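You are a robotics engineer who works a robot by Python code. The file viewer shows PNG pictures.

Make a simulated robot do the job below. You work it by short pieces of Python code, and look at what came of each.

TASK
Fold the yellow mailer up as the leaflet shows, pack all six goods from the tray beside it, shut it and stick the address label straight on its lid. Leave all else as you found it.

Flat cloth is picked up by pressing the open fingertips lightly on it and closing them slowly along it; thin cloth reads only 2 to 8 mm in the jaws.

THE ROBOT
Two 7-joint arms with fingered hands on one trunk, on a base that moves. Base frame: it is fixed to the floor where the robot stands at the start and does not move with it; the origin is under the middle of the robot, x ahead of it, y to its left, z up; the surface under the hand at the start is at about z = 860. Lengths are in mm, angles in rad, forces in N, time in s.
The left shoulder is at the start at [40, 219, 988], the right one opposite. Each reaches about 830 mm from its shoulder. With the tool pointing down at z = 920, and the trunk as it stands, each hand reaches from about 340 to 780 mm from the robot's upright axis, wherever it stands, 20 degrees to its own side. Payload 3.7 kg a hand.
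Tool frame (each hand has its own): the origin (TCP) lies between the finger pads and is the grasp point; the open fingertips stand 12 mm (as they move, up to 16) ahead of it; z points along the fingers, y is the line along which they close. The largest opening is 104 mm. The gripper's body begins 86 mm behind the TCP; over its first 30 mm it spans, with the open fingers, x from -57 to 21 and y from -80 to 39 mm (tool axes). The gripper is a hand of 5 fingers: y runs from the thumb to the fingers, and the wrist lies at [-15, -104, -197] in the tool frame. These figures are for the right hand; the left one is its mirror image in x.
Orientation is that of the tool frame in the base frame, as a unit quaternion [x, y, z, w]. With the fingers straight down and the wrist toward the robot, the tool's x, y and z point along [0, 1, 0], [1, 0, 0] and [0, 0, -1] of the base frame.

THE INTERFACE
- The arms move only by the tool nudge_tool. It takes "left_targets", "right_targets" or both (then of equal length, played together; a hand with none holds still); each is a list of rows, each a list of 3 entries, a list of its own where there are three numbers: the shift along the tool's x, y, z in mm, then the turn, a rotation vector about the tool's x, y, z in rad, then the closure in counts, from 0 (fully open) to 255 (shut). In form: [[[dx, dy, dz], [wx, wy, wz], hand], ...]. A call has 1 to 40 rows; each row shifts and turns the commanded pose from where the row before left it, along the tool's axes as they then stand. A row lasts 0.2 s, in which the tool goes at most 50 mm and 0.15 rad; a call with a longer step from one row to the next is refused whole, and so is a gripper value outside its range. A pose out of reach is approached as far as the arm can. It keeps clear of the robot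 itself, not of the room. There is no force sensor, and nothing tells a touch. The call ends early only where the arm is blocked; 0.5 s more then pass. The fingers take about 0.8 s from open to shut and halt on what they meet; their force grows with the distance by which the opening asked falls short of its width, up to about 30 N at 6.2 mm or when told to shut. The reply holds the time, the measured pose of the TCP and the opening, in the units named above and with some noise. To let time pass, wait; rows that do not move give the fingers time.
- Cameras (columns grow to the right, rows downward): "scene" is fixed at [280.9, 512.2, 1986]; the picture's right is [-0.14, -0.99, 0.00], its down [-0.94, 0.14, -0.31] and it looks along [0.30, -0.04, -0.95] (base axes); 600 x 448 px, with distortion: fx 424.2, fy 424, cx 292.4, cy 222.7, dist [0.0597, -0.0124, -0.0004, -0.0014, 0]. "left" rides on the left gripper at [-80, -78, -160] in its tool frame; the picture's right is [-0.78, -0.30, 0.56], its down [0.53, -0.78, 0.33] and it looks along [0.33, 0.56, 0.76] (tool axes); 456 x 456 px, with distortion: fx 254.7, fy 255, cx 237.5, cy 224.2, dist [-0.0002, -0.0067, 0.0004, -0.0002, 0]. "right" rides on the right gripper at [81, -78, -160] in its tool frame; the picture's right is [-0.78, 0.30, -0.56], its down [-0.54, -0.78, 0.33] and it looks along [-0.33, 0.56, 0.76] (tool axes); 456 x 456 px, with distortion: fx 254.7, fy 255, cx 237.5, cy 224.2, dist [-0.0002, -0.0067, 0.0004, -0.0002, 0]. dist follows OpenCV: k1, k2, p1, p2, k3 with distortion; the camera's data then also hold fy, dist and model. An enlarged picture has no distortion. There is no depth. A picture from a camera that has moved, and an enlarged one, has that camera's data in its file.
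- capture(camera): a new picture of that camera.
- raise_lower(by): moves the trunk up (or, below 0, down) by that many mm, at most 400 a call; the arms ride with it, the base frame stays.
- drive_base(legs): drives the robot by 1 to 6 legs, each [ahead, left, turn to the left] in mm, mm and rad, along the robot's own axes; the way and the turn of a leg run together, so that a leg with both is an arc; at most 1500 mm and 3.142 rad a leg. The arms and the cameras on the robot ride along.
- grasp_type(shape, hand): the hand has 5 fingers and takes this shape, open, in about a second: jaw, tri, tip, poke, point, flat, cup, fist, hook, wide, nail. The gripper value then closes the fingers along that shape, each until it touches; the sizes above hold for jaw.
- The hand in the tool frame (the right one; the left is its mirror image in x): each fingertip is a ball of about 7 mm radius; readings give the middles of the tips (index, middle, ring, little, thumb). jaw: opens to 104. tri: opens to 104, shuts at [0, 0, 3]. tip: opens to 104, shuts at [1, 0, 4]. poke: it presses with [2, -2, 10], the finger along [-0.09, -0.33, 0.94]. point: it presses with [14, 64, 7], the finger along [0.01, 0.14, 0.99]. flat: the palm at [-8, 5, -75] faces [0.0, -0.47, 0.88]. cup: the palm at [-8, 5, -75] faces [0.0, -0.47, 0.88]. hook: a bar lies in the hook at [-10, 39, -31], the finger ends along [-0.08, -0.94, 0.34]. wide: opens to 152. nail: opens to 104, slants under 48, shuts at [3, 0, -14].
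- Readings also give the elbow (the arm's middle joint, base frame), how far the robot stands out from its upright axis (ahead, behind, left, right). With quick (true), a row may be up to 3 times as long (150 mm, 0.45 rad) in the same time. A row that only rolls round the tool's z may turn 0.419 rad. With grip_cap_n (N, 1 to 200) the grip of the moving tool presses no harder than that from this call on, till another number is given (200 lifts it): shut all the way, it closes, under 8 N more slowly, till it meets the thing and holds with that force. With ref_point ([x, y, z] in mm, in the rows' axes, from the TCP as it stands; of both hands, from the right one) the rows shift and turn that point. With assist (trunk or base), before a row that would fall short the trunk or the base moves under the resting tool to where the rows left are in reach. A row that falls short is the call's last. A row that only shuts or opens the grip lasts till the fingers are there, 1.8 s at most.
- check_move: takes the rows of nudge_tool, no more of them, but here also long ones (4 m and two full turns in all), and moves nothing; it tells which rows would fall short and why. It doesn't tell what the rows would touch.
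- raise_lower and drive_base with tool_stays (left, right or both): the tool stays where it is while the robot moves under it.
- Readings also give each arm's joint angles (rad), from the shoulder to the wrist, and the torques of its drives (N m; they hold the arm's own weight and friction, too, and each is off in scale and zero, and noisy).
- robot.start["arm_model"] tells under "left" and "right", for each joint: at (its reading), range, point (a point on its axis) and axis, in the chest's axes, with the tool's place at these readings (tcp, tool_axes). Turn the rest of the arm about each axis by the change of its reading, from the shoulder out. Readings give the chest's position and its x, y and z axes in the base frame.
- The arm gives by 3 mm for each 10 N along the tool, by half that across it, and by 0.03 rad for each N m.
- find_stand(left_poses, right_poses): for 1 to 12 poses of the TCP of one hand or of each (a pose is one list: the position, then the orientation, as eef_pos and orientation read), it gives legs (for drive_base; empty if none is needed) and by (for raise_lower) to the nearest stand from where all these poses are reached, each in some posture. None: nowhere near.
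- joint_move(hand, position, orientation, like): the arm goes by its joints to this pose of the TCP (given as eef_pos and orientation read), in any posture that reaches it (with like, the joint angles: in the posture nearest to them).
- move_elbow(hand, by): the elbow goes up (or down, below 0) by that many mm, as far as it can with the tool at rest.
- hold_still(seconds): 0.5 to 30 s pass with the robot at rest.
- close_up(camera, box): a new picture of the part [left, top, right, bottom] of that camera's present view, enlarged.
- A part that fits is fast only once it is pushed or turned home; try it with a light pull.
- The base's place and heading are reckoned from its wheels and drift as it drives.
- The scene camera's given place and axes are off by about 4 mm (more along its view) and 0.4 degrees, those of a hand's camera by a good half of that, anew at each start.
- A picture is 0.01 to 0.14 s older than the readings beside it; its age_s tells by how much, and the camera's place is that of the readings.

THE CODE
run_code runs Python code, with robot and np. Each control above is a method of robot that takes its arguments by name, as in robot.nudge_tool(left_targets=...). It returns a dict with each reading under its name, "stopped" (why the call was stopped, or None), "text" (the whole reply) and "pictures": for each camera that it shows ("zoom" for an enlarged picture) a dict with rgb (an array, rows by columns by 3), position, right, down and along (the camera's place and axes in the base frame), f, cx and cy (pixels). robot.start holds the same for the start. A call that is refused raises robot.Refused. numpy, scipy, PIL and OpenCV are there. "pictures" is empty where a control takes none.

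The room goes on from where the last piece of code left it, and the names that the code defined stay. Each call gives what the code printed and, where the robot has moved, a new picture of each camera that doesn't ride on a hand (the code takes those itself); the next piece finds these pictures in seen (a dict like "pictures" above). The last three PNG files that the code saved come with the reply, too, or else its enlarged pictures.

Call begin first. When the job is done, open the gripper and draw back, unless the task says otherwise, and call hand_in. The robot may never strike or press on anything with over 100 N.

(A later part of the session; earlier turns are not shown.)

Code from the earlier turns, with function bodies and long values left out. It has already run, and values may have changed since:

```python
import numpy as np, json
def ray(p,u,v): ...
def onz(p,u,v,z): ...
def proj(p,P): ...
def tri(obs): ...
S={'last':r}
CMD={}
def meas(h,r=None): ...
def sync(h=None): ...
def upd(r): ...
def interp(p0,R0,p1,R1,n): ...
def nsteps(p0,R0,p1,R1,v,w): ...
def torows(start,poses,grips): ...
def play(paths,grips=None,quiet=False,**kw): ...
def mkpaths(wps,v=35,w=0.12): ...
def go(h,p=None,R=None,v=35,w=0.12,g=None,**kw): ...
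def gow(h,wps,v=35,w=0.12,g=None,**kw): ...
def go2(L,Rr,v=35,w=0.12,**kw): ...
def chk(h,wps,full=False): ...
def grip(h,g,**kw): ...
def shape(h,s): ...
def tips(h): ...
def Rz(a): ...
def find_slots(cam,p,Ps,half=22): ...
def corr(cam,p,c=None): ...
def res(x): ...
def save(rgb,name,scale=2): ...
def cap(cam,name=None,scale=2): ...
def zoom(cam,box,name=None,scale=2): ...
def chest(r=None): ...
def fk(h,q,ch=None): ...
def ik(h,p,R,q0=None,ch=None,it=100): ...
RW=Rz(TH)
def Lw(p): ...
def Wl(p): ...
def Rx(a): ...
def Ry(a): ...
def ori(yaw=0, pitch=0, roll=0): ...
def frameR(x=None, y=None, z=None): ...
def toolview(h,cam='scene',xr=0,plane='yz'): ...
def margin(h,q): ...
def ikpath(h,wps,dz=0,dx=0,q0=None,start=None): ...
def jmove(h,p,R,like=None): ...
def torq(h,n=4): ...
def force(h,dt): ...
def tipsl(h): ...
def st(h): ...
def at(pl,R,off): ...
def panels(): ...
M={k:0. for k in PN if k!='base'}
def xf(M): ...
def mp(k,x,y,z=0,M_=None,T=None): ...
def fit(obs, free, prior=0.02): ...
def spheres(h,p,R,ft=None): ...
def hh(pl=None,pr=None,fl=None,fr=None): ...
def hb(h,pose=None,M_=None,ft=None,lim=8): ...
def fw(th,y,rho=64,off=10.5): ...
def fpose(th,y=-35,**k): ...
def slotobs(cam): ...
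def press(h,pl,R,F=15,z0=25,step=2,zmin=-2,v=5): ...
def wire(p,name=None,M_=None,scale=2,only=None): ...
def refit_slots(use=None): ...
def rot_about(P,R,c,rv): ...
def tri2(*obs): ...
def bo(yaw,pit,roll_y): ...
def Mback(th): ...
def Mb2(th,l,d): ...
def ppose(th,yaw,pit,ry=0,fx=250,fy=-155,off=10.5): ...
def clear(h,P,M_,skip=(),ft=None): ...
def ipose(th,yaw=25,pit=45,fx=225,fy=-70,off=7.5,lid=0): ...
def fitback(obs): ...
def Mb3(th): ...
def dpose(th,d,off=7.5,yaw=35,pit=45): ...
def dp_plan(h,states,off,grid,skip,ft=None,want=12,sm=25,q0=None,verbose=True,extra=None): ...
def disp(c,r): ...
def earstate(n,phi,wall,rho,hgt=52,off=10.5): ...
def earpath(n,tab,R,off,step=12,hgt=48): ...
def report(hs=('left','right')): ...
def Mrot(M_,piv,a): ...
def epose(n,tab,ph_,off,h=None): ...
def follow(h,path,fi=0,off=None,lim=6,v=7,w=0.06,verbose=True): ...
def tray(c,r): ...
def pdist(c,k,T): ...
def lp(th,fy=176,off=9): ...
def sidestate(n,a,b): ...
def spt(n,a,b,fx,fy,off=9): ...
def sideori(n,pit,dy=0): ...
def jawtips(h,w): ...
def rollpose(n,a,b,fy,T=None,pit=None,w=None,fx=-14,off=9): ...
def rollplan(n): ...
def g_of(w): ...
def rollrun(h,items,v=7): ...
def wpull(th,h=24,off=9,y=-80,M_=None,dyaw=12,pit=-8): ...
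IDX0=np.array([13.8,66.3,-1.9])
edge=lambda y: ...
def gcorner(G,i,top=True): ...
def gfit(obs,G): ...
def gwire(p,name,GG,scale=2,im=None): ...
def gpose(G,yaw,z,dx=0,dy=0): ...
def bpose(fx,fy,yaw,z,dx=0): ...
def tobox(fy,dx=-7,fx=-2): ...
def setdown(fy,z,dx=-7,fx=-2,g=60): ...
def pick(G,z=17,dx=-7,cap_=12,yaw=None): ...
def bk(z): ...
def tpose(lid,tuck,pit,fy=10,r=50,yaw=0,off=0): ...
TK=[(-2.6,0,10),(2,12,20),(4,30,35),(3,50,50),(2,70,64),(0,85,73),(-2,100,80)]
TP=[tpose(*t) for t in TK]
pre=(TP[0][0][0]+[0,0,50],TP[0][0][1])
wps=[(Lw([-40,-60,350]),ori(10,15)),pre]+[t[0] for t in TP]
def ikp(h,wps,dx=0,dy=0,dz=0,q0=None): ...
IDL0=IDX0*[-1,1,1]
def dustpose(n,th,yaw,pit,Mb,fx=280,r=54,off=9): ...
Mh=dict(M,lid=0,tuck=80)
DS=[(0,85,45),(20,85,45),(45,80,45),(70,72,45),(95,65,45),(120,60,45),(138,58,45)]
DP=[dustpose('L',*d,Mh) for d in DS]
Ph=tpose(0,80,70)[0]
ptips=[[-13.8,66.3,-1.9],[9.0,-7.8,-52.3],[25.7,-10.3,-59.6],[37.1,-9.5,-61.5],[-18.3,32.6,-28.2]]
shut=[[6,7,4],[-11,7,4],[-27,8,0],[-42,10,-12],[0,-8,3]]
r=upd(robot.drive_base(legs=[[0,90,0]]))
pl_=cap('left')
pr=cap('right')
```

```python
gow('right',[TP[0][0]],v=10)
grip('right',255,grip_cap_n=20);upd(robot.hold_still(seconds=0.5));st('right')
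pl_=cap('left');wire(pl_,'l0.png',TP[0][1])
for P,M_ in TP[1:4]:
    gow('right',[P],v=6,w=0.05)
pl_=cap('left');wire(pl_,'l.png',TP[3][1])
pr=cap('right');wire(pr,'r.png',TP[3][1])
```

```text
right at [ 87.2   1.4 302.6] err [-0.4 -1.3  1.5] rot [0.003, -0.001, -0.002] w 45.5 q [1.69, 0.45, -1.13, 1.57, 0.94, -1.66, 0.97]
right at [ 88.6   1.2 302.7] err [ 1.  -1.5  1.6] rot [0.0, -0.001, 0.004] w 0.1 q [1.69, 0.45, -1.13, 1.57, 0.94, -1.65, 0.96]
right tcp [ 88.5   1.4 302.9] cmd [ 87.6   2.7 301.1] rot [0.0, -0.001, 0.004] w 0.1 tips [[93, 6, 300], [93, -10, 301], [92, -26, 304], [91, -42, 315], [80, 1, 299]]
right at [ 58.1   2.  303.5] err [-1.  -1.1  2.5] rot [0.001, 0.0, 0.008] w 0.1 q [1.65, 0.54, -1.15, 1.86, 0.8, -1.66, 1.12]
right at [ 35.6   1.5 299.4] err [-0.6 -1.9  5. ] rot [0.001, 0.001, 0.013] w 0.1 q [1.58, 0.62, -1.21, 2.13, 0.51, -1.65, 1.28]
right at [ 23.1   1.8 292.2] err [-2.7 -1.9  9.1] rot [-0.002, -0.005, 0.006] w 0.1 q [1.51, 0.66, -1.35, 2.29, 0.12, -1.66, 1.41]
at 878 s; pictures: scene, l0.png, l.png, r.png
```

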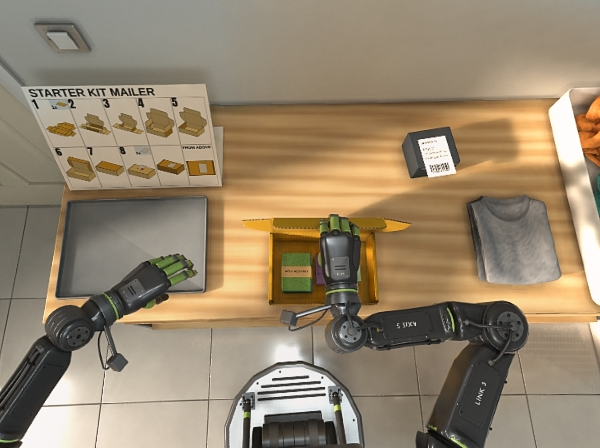

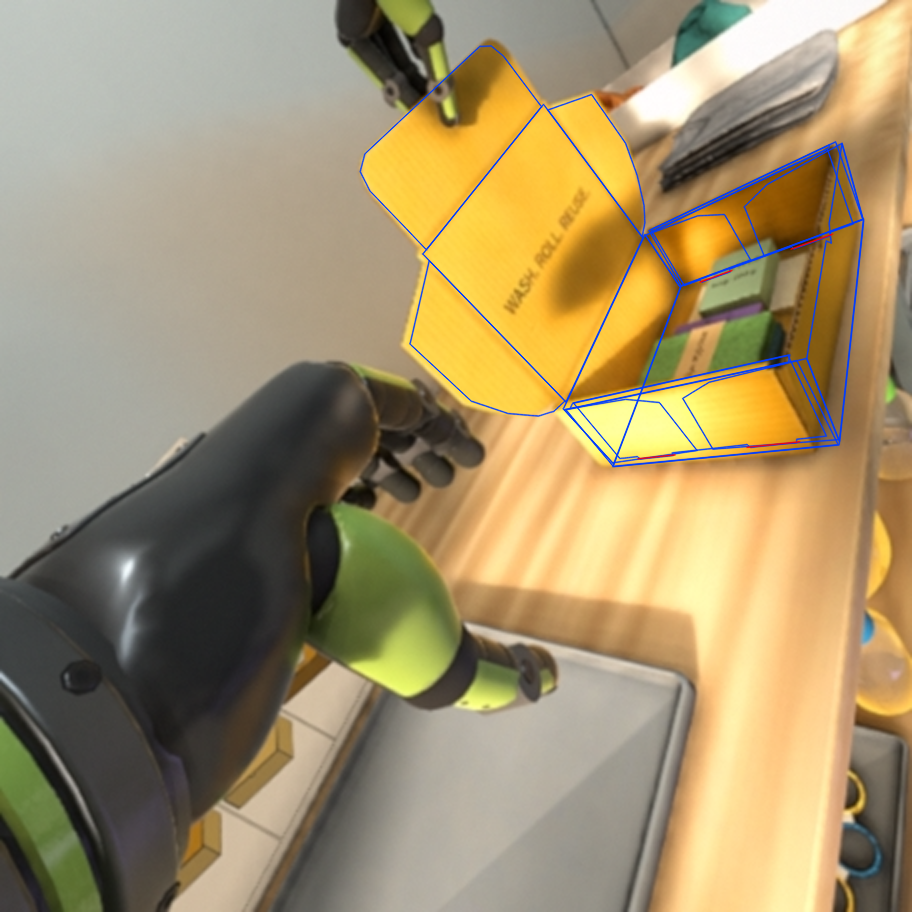

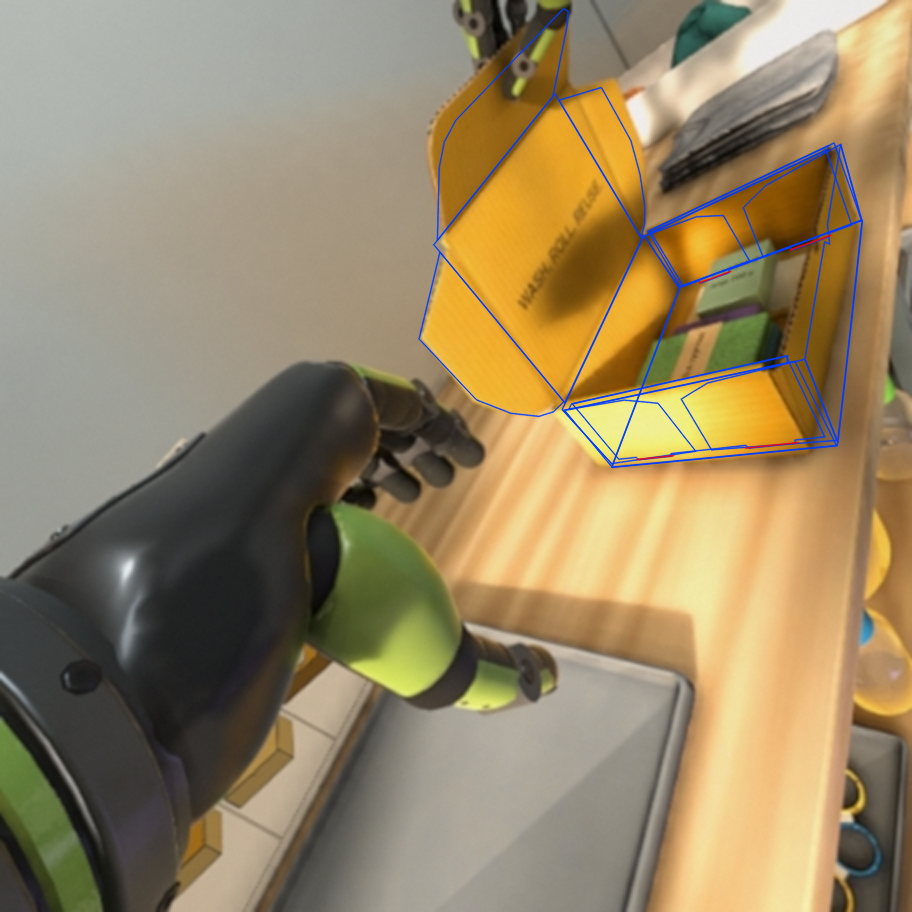

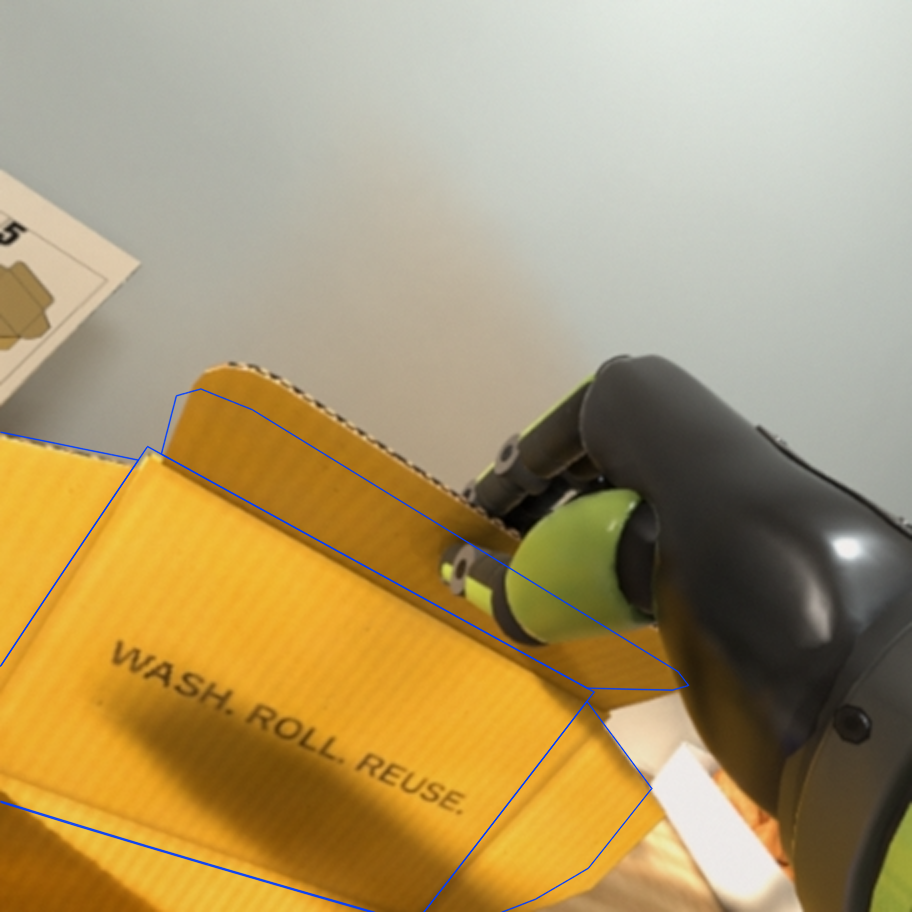

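```python
ps=zoom('scene',[230,175,430,325])
M.update(lid=6,tuck=35)
fit([(pl_,600,462,'base',89.5,135,-1.3),(pl_,820,448,'base',-89.5,135,-1.3),(pl_,855,214,'base',-89.5,-135,-1.3),(pl_,826,140,'front',-164.5,-131),(pl_,440,240,'lid',335.5,123.5),(pl_,420,340,'dustL',305,192.5),(pl_,612,78,'dustR',305,-192.5),
 (pr,150,452,'lid',335.5,123.5),(pr,233,363,'tuck',409,97),(pr,607,712,'lid',335.5,-123.5),(pl_,430,135,'tuck',409,97)],['x','y','yaw','lid','tuck','dustL','dustR'],prior=0.05)
wire(ps,'s.png');wire(pl_,'l.png');wire(pr,'r.png')
st('right')
Tt=xf(M)['tuck'];print([np.round(Tt[0].T@(t-Tt[1]),1).tolist() for t in tipsl('right')])
print(S['last']['text'][-420:])
```

```text
{'x': -16.2, 'y': -5.6, 'yaw': -2.1, 'lid': 7.7, 'tuck': 33.7, 'dustL': 2.8, 'dustR': 13.0} res [ 5.9  2.6  8.7  8.8  3.   1.2  2.1  0.8 12.8  5.  12.9]
right tcp [ 23.1   1.8 292.2] cmd [ 25.9   3.6 283.1] rot [-0.002, -0.005, 0.006] w 0.1 tips [[28, 7, 293], [28, -9, 295], [25, -25, 296], [18, -42, 305], [20, 2, 285]]
[[391.6, 13.8, -1.0], [393.3, -1.6, -2.2], [395.1, -18.0, -1.3], [406.9, -35.1, -1.8], [391.2, 8.4, 10.5]]
_joint torques: [6.83, -0.14, 1.17, -0.69, 0.55, -0.87, 0.13]
right_elbow: [284.3, 119.9, 1145.6]
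right joints allow a turn about the tool's z of: [0.349, -4.712]
trunk travel left (down, up): [-395.0, 76.0]
robot x, y, heading: [12.1, 535.7, -0.072]
stands out: [542.0, 347.0, 599.0, 463.0]
chest position: [12.6, 540.0, 1159.5]
chest axes: [[0.9969, -0.0788, 0.0002], [0.0788, 0.9969, -0.0015], [-0.0001, 0.0015, 1.0]]
at 878 s; pictures: s.png, l.png, r.png
```

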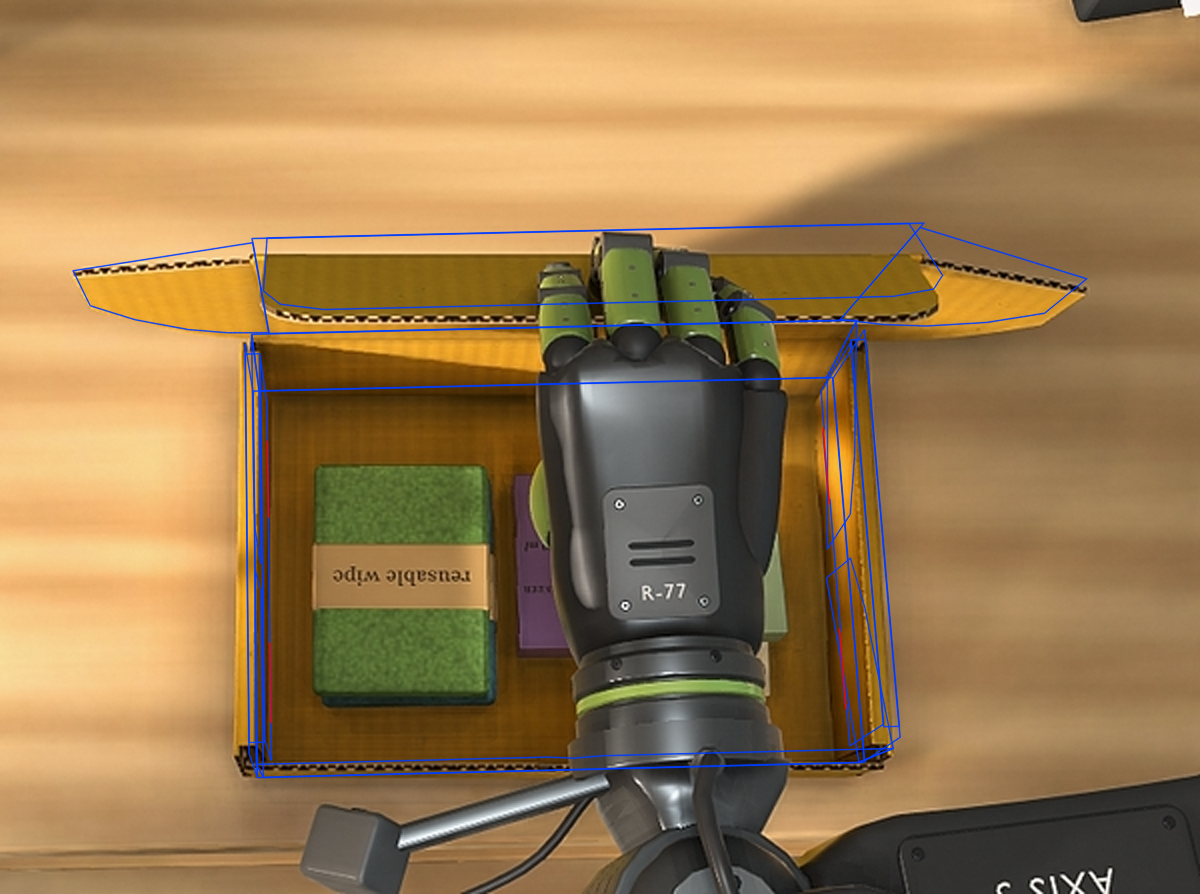

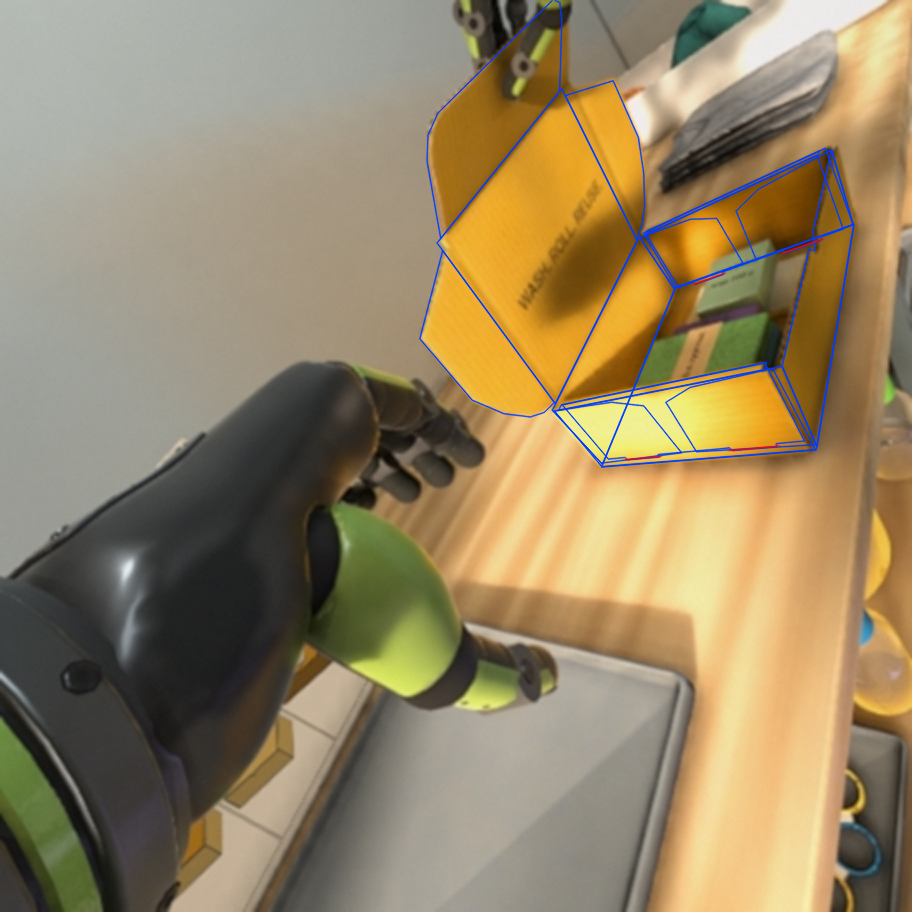

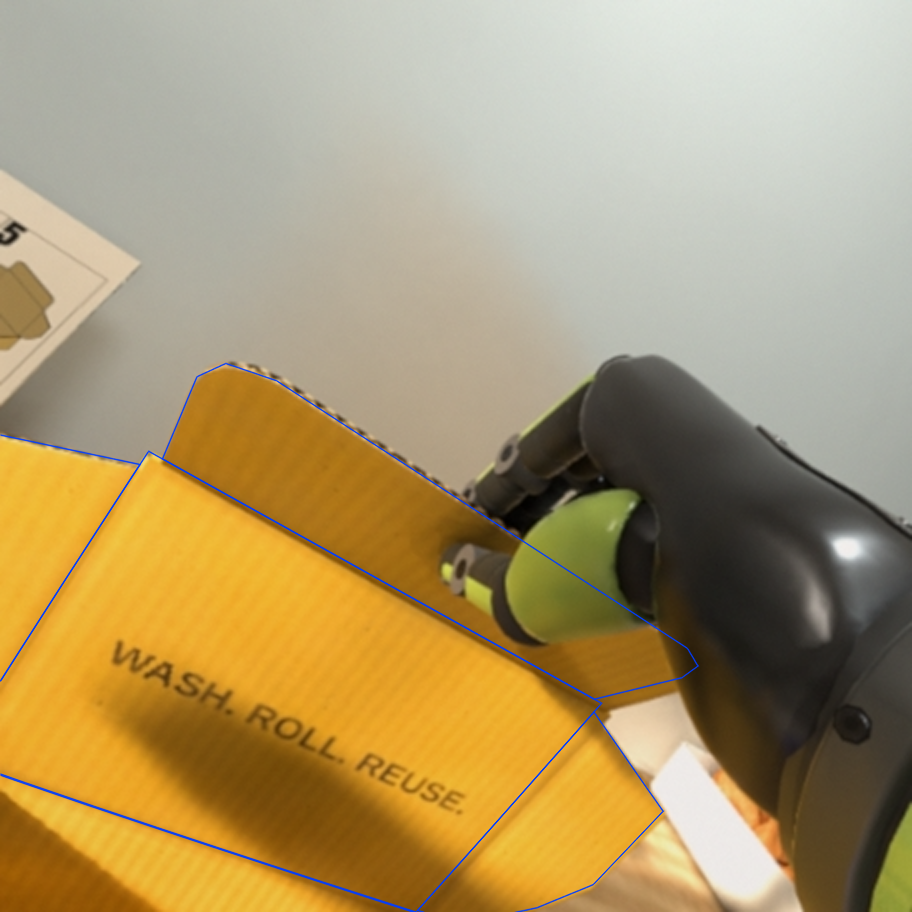

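```python
obs=[(pl_,600,462,'base',89.5,135,-1.3),(pl_,820,448,'base',-89.5,135,-1.3),(pl_,440,240,'lid',335.5,123.5),(pl_,420,340,'dustL',305,192.5),(pl_,612,78,'dustR',305,-192.5),
 (pr,150,452,'lid',335.5,123.5),(pr,233,363,'tuck',409,97),(pr,607,712,'lid',335.5,-123.5),
 (ps,245,768,'front',-164.5,131),(ps,885,765,'front',-164.5,-131),(ps,815,398,'base',86.5,-126,1.5),(ps,251,255,'lid',335.5,123.5),(ps,922,255,'lid',335.5,-123.5),(ps,78,273,'dustL',305,192.5),(ps,1086,292,'dustR',305,-192.5),(ps,305,319,'tuck',409,97),(ps,890,317,'tuck',409,-97),(ps,247,346,'back',166,131)]
fit(obs,['x','y','yaw','lid','tuck','dustL','dustR','back','front'],prior=0.05)
wire(ps,'s.png');wire(pl_,'l.png');wire(pr,'r.png')
Tt=xf(M)['tuck'];print([np.round(Tt[0].T@(t-Tt[1]),1).tolist() for t in tipsl('right')])
```

```text
{'x': -21.0, 'y': -2.6, 'yaw': -3.3, 'lid': 5.3, 'tuck': 33.3, 'dustL': 0.5, 'dustR': 5.9, 'back': 89.3, 'front': 87.8} res [6.7 5.9 0.3 1.  2.9 3.3 9.9 1.7 0.2 0.9 1.2 1.6 2.2 3.3 2.4 4.4 1.4 0.8]
[[386.9, 12.1, -6.3], [388.4, -3.3, -7.7], [390.0, -19.8, -7.1], [401.6, -37.0, -7.7], [386.3, 6.4, 5.1]]
at 878 s; pictures: s.png, l.png, r.png
```

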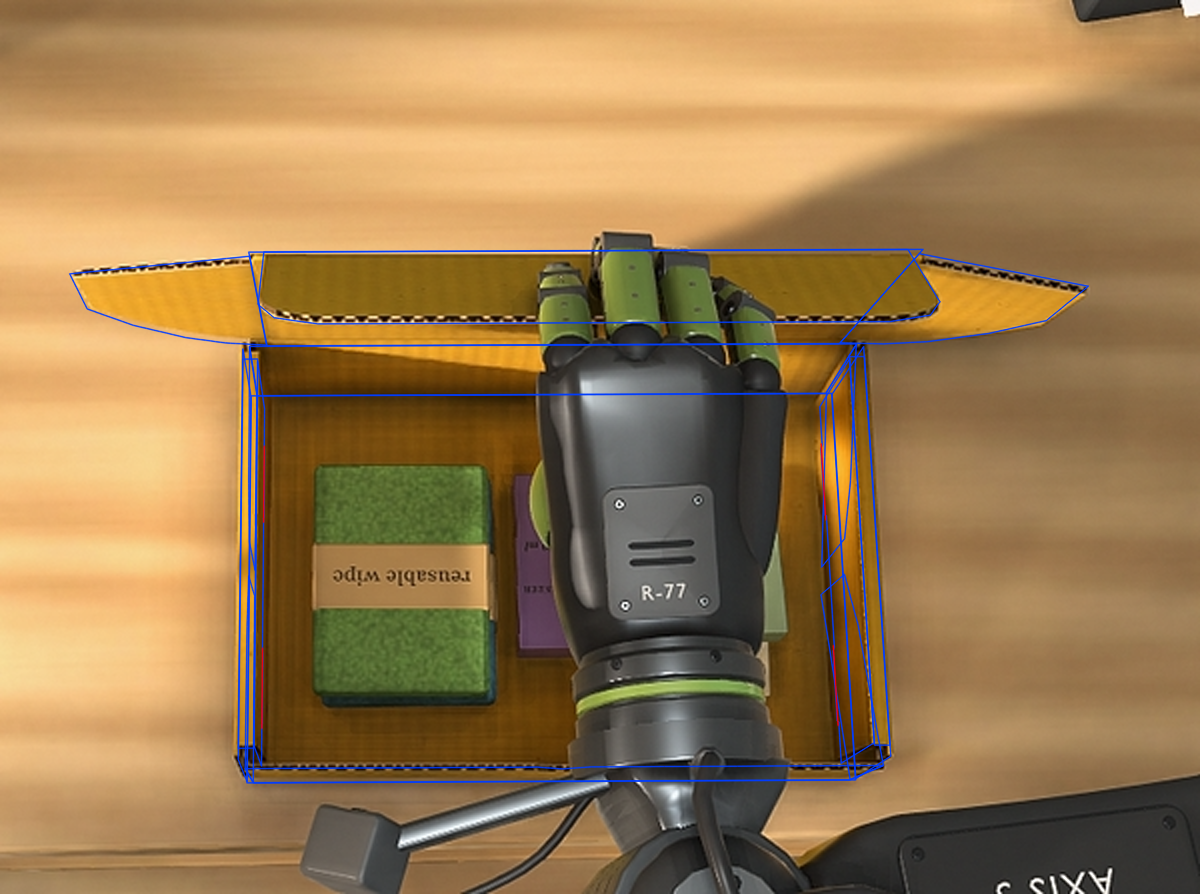

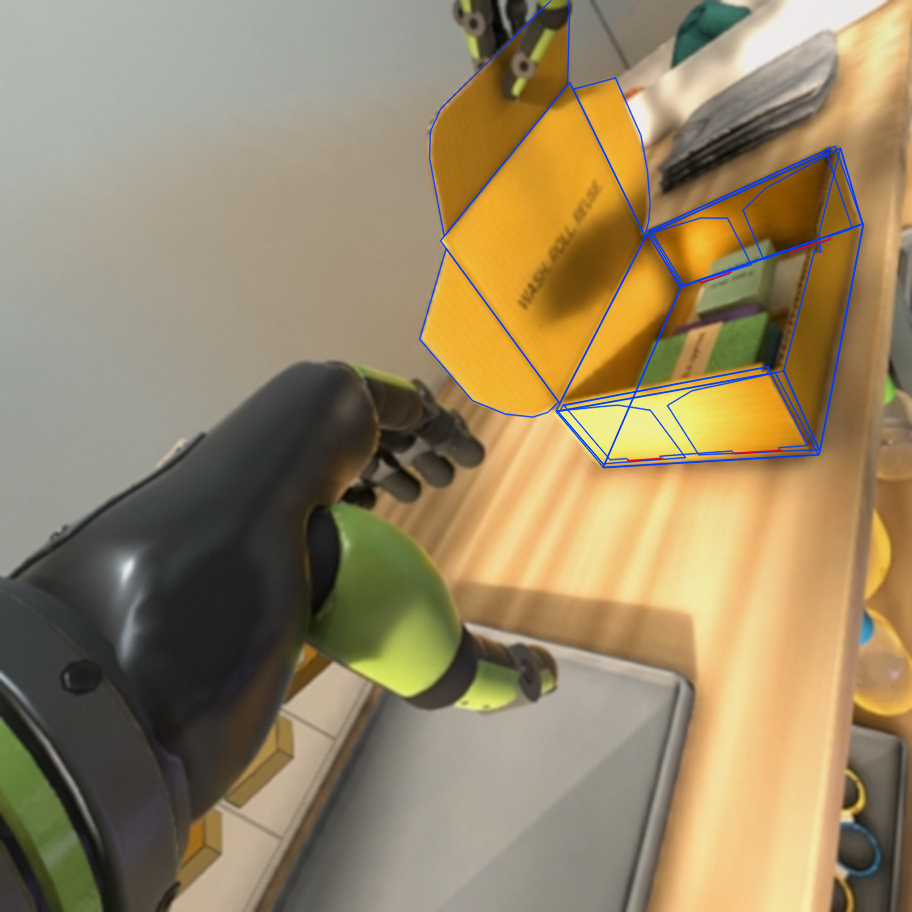

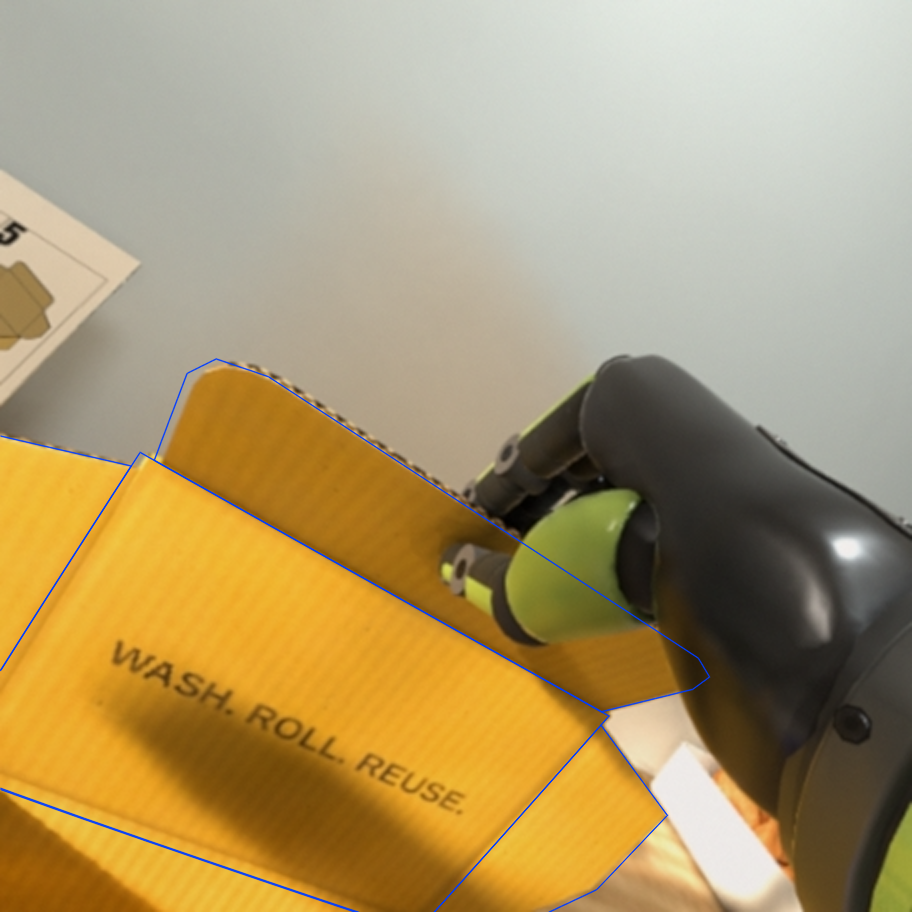

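```python
def tpose(lid,tuck,pit,fy=7,r=51,yaw=0,off=0):
    M_=dict(M,lid=lid,tuck=tuck);R=bo(yaw,pit,0)
    return at(mp('tuck',335.5+r,fy,off,M_=M_),R,np.array([0,0,3.5])),M_
for t in [(2,58,56),(1,70,66),(-1,85,75)]:
    P,M_=tpose(*t)
    gow('right',[P],v=5,w=0.05)
    if np.linalg.norm(meas('right')[0]-P[0])>12: print('lag');break
pl_=cap('left');wire(pl_,'l.png',M_)
pr=cap('right');wire(pr,'r.png',M_)
ps=zoom('scene',[230,175,430,325]);wire(ps,'s.png',M_)
```

```text
right at [ 14.6   1.3 283.5] err [-3.1 -0.8  6.8] rot [-0.003, -0.01, 0.008] w 0.1 q [1.46, 0.64, -1.43, 2.33, -0.09, -1.73, 1.45]
right at [ 13.5   2.4 273.9] err [-2.7  0.1  6.5] rot [-0.003, -0.002, 0.008] w 0.1 q [1.43, 0.64, -1.57, 2.33, -0.38, -1.73, 1.52]
right at [ 16.3   1.1 261.2] err [-3.  -1.   5.6] rot [-0.004, -0.002, 0.004] w 0.1 q [1.36, 0.64, -1.7, 2.26, -0.67, -1.72, 1.6]
at 882 s; pictures: scene, l.png, r.png, s.png
```

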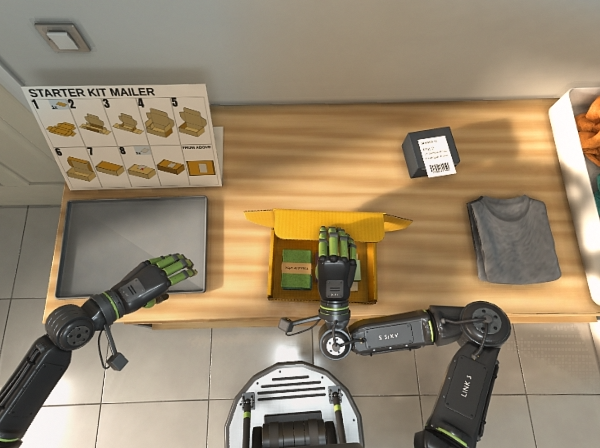

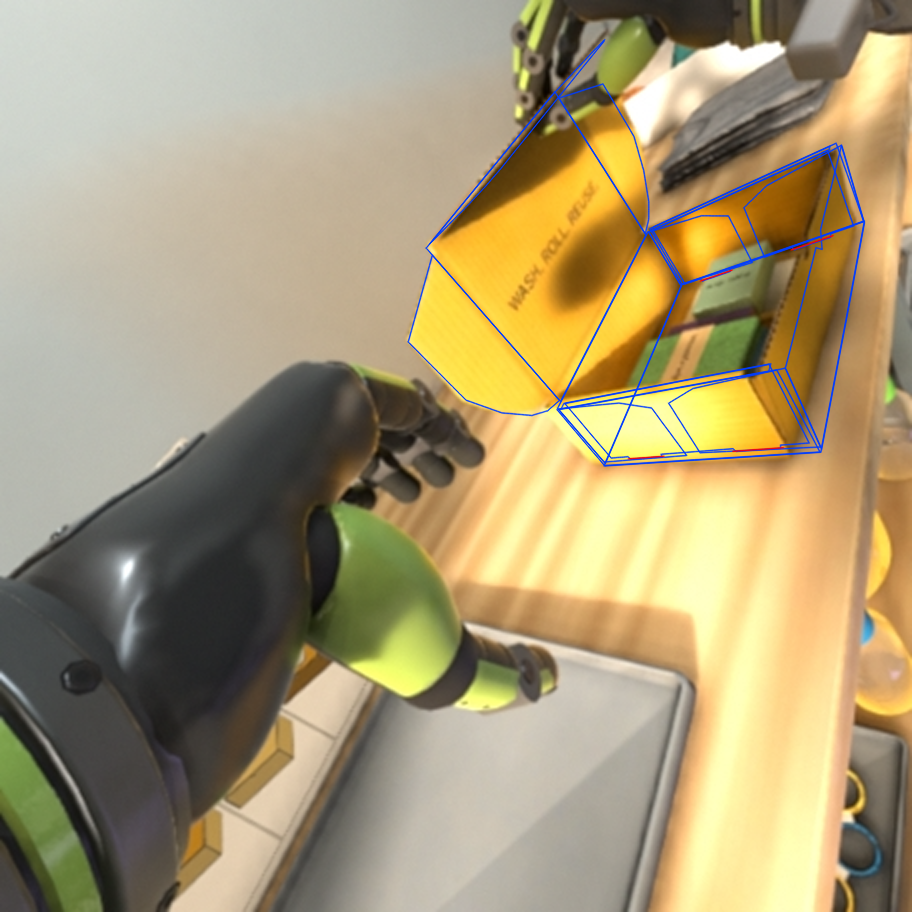

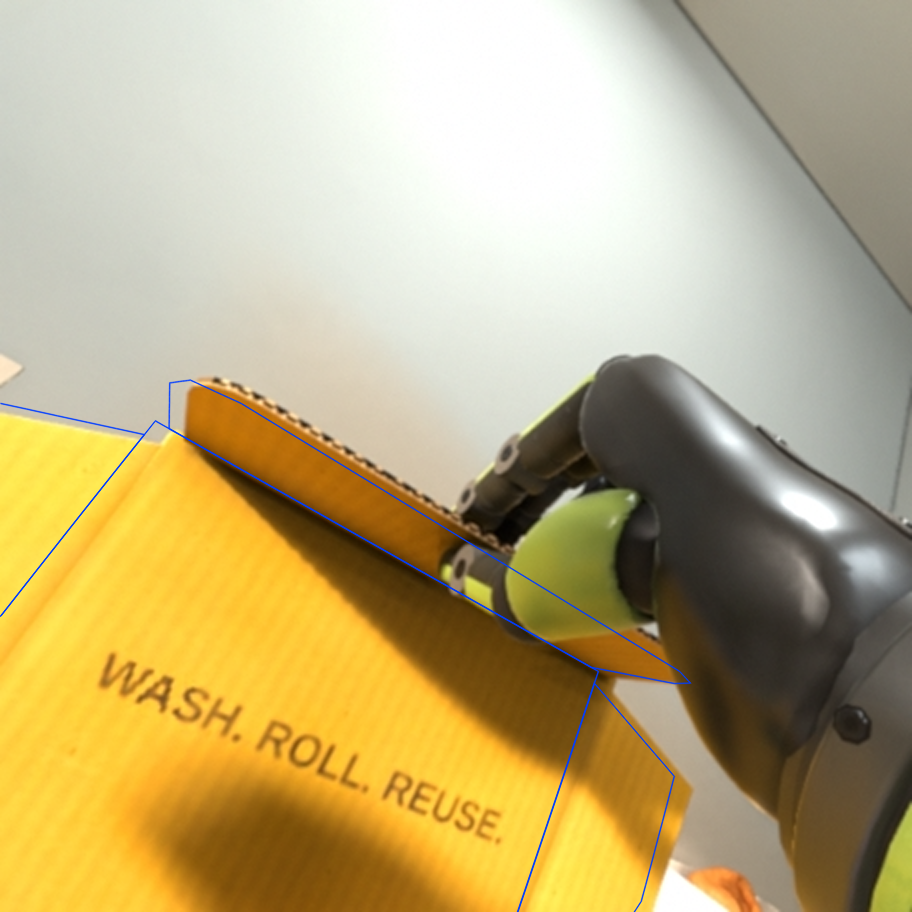

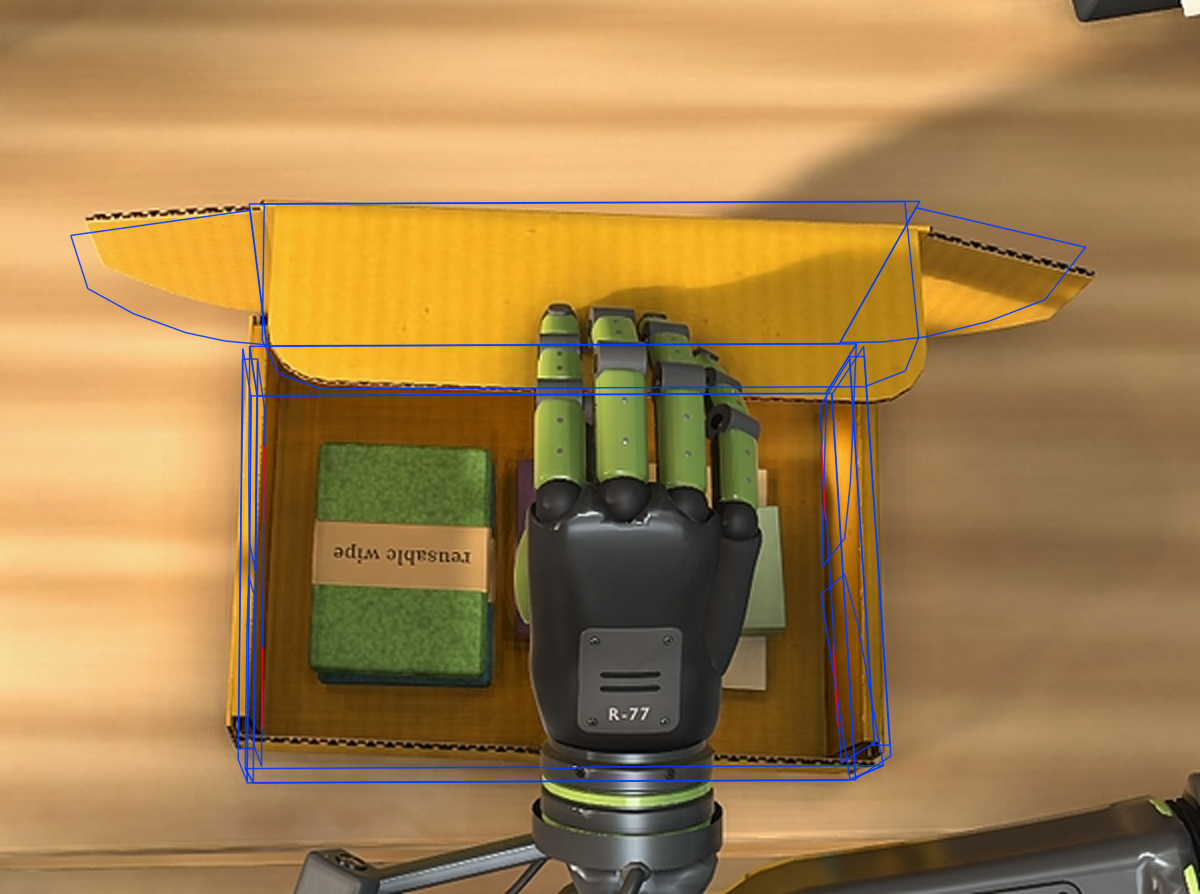

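```python
M.update(lid=2,tuck=78)
obs=[(pl_,596,461,'base',89.5,135,-1.3),(pl_,803,448,'base',-89.5,135,-1.3),(pl_,429,247,'lid',335.5,123.5),(pl_,410,343,'dustL',305,192.5),(pl_,857,219,'base',-89.5,-135,-1.3),
 (pr,167,434,'lid',335.5,123.5),(pr,212,378,'tuck',409,97),(pr,616,679,'lid',335.5,-123.5),(pr,692,791,'dustR',305,-192.5),
 (ps,238,742,'front',-164.5,131),(ps,878,765,'front',-164.5,-131),(ps,262,202,'lid',335.5,123.5),(ps,931,228,'lid',335.5,-123.5),(ps,87,218,'dustL',305,192.5),(ps,1094,273,'dustR',305,-192.5),(ps,320,384,'tuck',409,97),(ps,878,401,'tuck',409,-97),(ps,254,317,'back',166,131)]
fit(obs,['x','y','z','yaw','rx','ry','lid','tuck','dustL','dustR','back','front'],prior=0.05)
wire(ps,'s.png');wire(pl_,'l.png')
Tt=xf(M)['tuck'];print([np.round(Tt[0].T@(t-Tt[1]),1).tolist() for t in tipsl('right')])
print([np.round(mp('base',x,y,-1.3),1).tolist() for x in (88,-88) for y in (134,-134)])
```

```text
{'x': -13.9, 'y': -4.8, 'z': 3.9, 'yaw': -5.5, 'rx': -0.4, 'ry': 2.5, 'lid': 4.5, 'tuck': 76.9, 'dustL': -0.8, 'dustR': 6.6, 'back': 90.7, 'front': 83.1} res [ 3.6  3.7  0.6  1.5  3.6  2.7 10.5  1.3  1.7  0.4  0.9  1.6  1.1  2.1
  0.5  1.   3.3  2.9]
[[386.1, 12.2, -7.6], [387.1, -3.3, -9.0], [388.0, -21.0, -9.3], [399.2, -37.0, -7.5], [386.8, 6.9, 4.3]]
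[[86.5, 120.1, -2.1], [60.7, -146.6, -0.4], [-88.6, 137.1, 5.6], [-114.3, -129.7, 7.3]]
at 882 s; pictures: s.png, l.png
```

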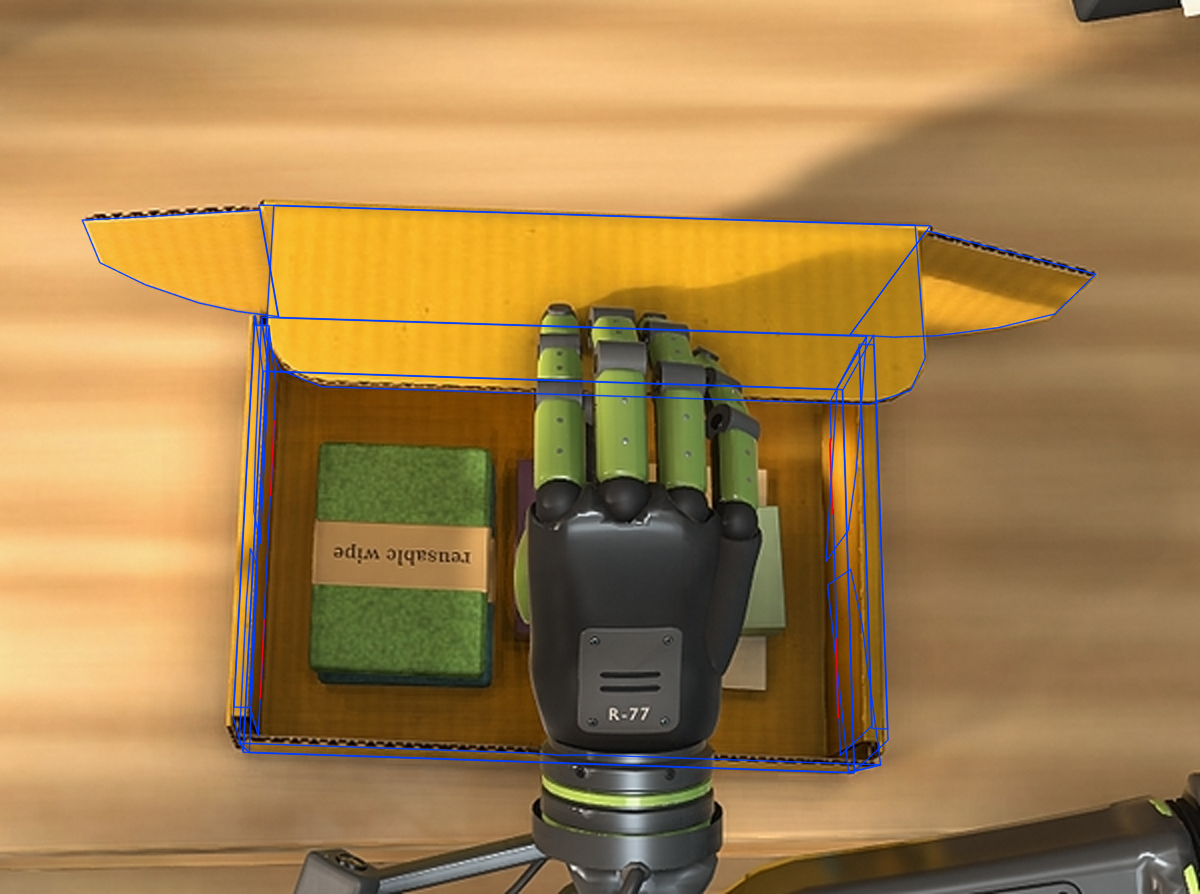

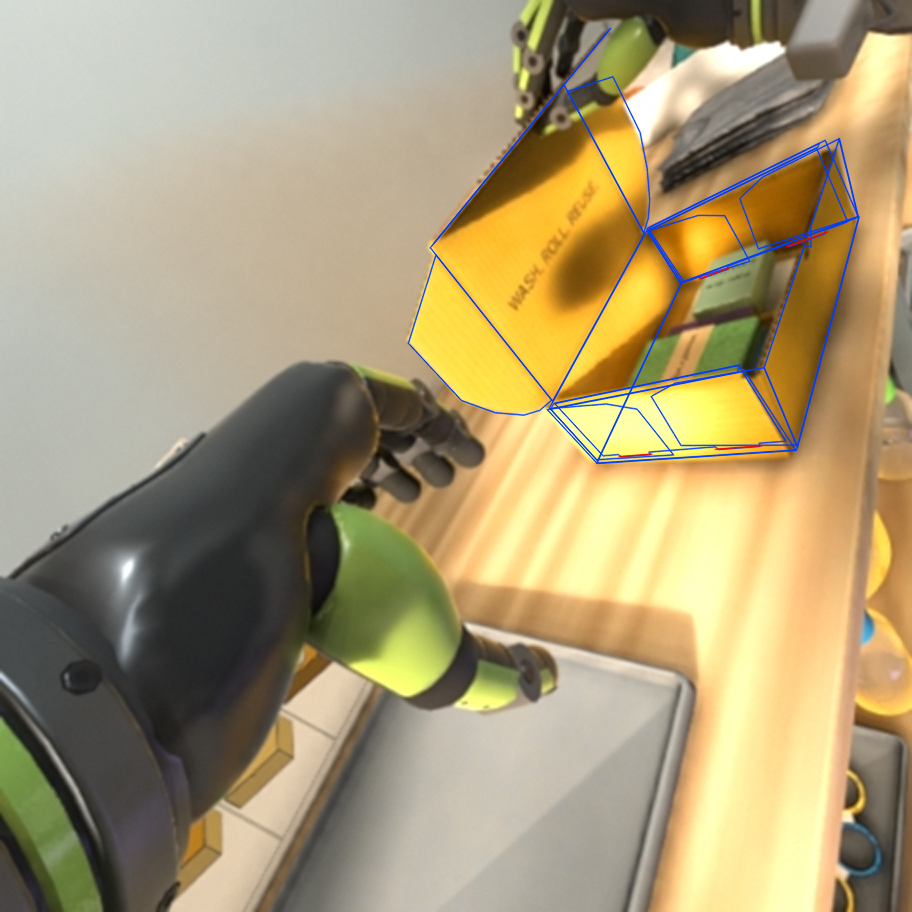

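```python
M.update(z=1.3,rx=0,ry=0,back=88.5,front=87,dustL=0)
for t in [(-1,96,80),(-3,108,84)]:
    P,M_=tpose(*t)
    gow('right',[P],v=5,w=0.05)
pl_=cap('left');wire(pl_,'l0.png',dict(M,lid=-2,tuck=100))
for t in [(-1,85,76),(0,70,66),(0,58,57)]:
    P,M_=tpose(*t)
    gow('right',[P],v=7,w=0.06)
grip('right',g_of(40))
p,R=CMD['right'];go('right',p+R.apply([0,0,-55]),v=12)
M.update(lid=0,tuck=58)
pl_=cap('left');wire(pl_,'l.png')
ps=zoom('scene',[230,175,430,325]);wire(ps,'s.png')
```

```text
right at [ 28.2  -1.8 251.5] err [-1.5  0.2  5.4] rot [0.002, -0.007, 0.006] w 0.1 q [1.32, 0.61, -1.74, 2.16, -0.81, -1.74, 1.65]
right at [ 35.8  -3.5 243.3] err [-1.  -0.8  6.6] rot [0.005, -0.012, 0.005] w 0.1 q [1.29, 0.6, -1.77, 2.08, -0.92, -1.73, 1.7]
right at [ 29.   -4.8 257.8] err [-1.  -2.8  1.7] rot [-0.001, 0.0, -0.002] w 0.1 q [1.36, 0.62, -1.69, 2.21, -0.67, -1.73, 1.6]
right at [ 30.3  -3.2 271.5] err [-0.1 -1.2  2.7] rot [-0.003, 0.002, 0.005] w 0.1 q [1.41, 0.63, -1.57, 2.26, -0.39, -1.73, 1.52]
right at [ 35.6  -4.1 279.9] err [-0.  -1.5  1.1] rot [-0.001, 0.005, -0.002] w 0.1 q [1.45, 0.62, -1.44, 2.26, -0.12, -1.73, 1.45]
right at [ 35.3  -4.3 280.1] err [-0.3 -1.8  1.3] rot [0.004, 0.001, 0.0] w 39.3 q [1.45, 0.62, -1.44, 2.26, -0.12, -1.73, 1.45]
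right at [-11.6   0.4 311.8] err [-1.2 -1.5  3.1] rot [0.004, 0.001, 0.0] w 39.5 q [1.51, 0.58, -1.38, 2.4, -0.04, -1.91, 1.4]
at 890 s; pictures: scene, l0.png, l.png, s.png
```

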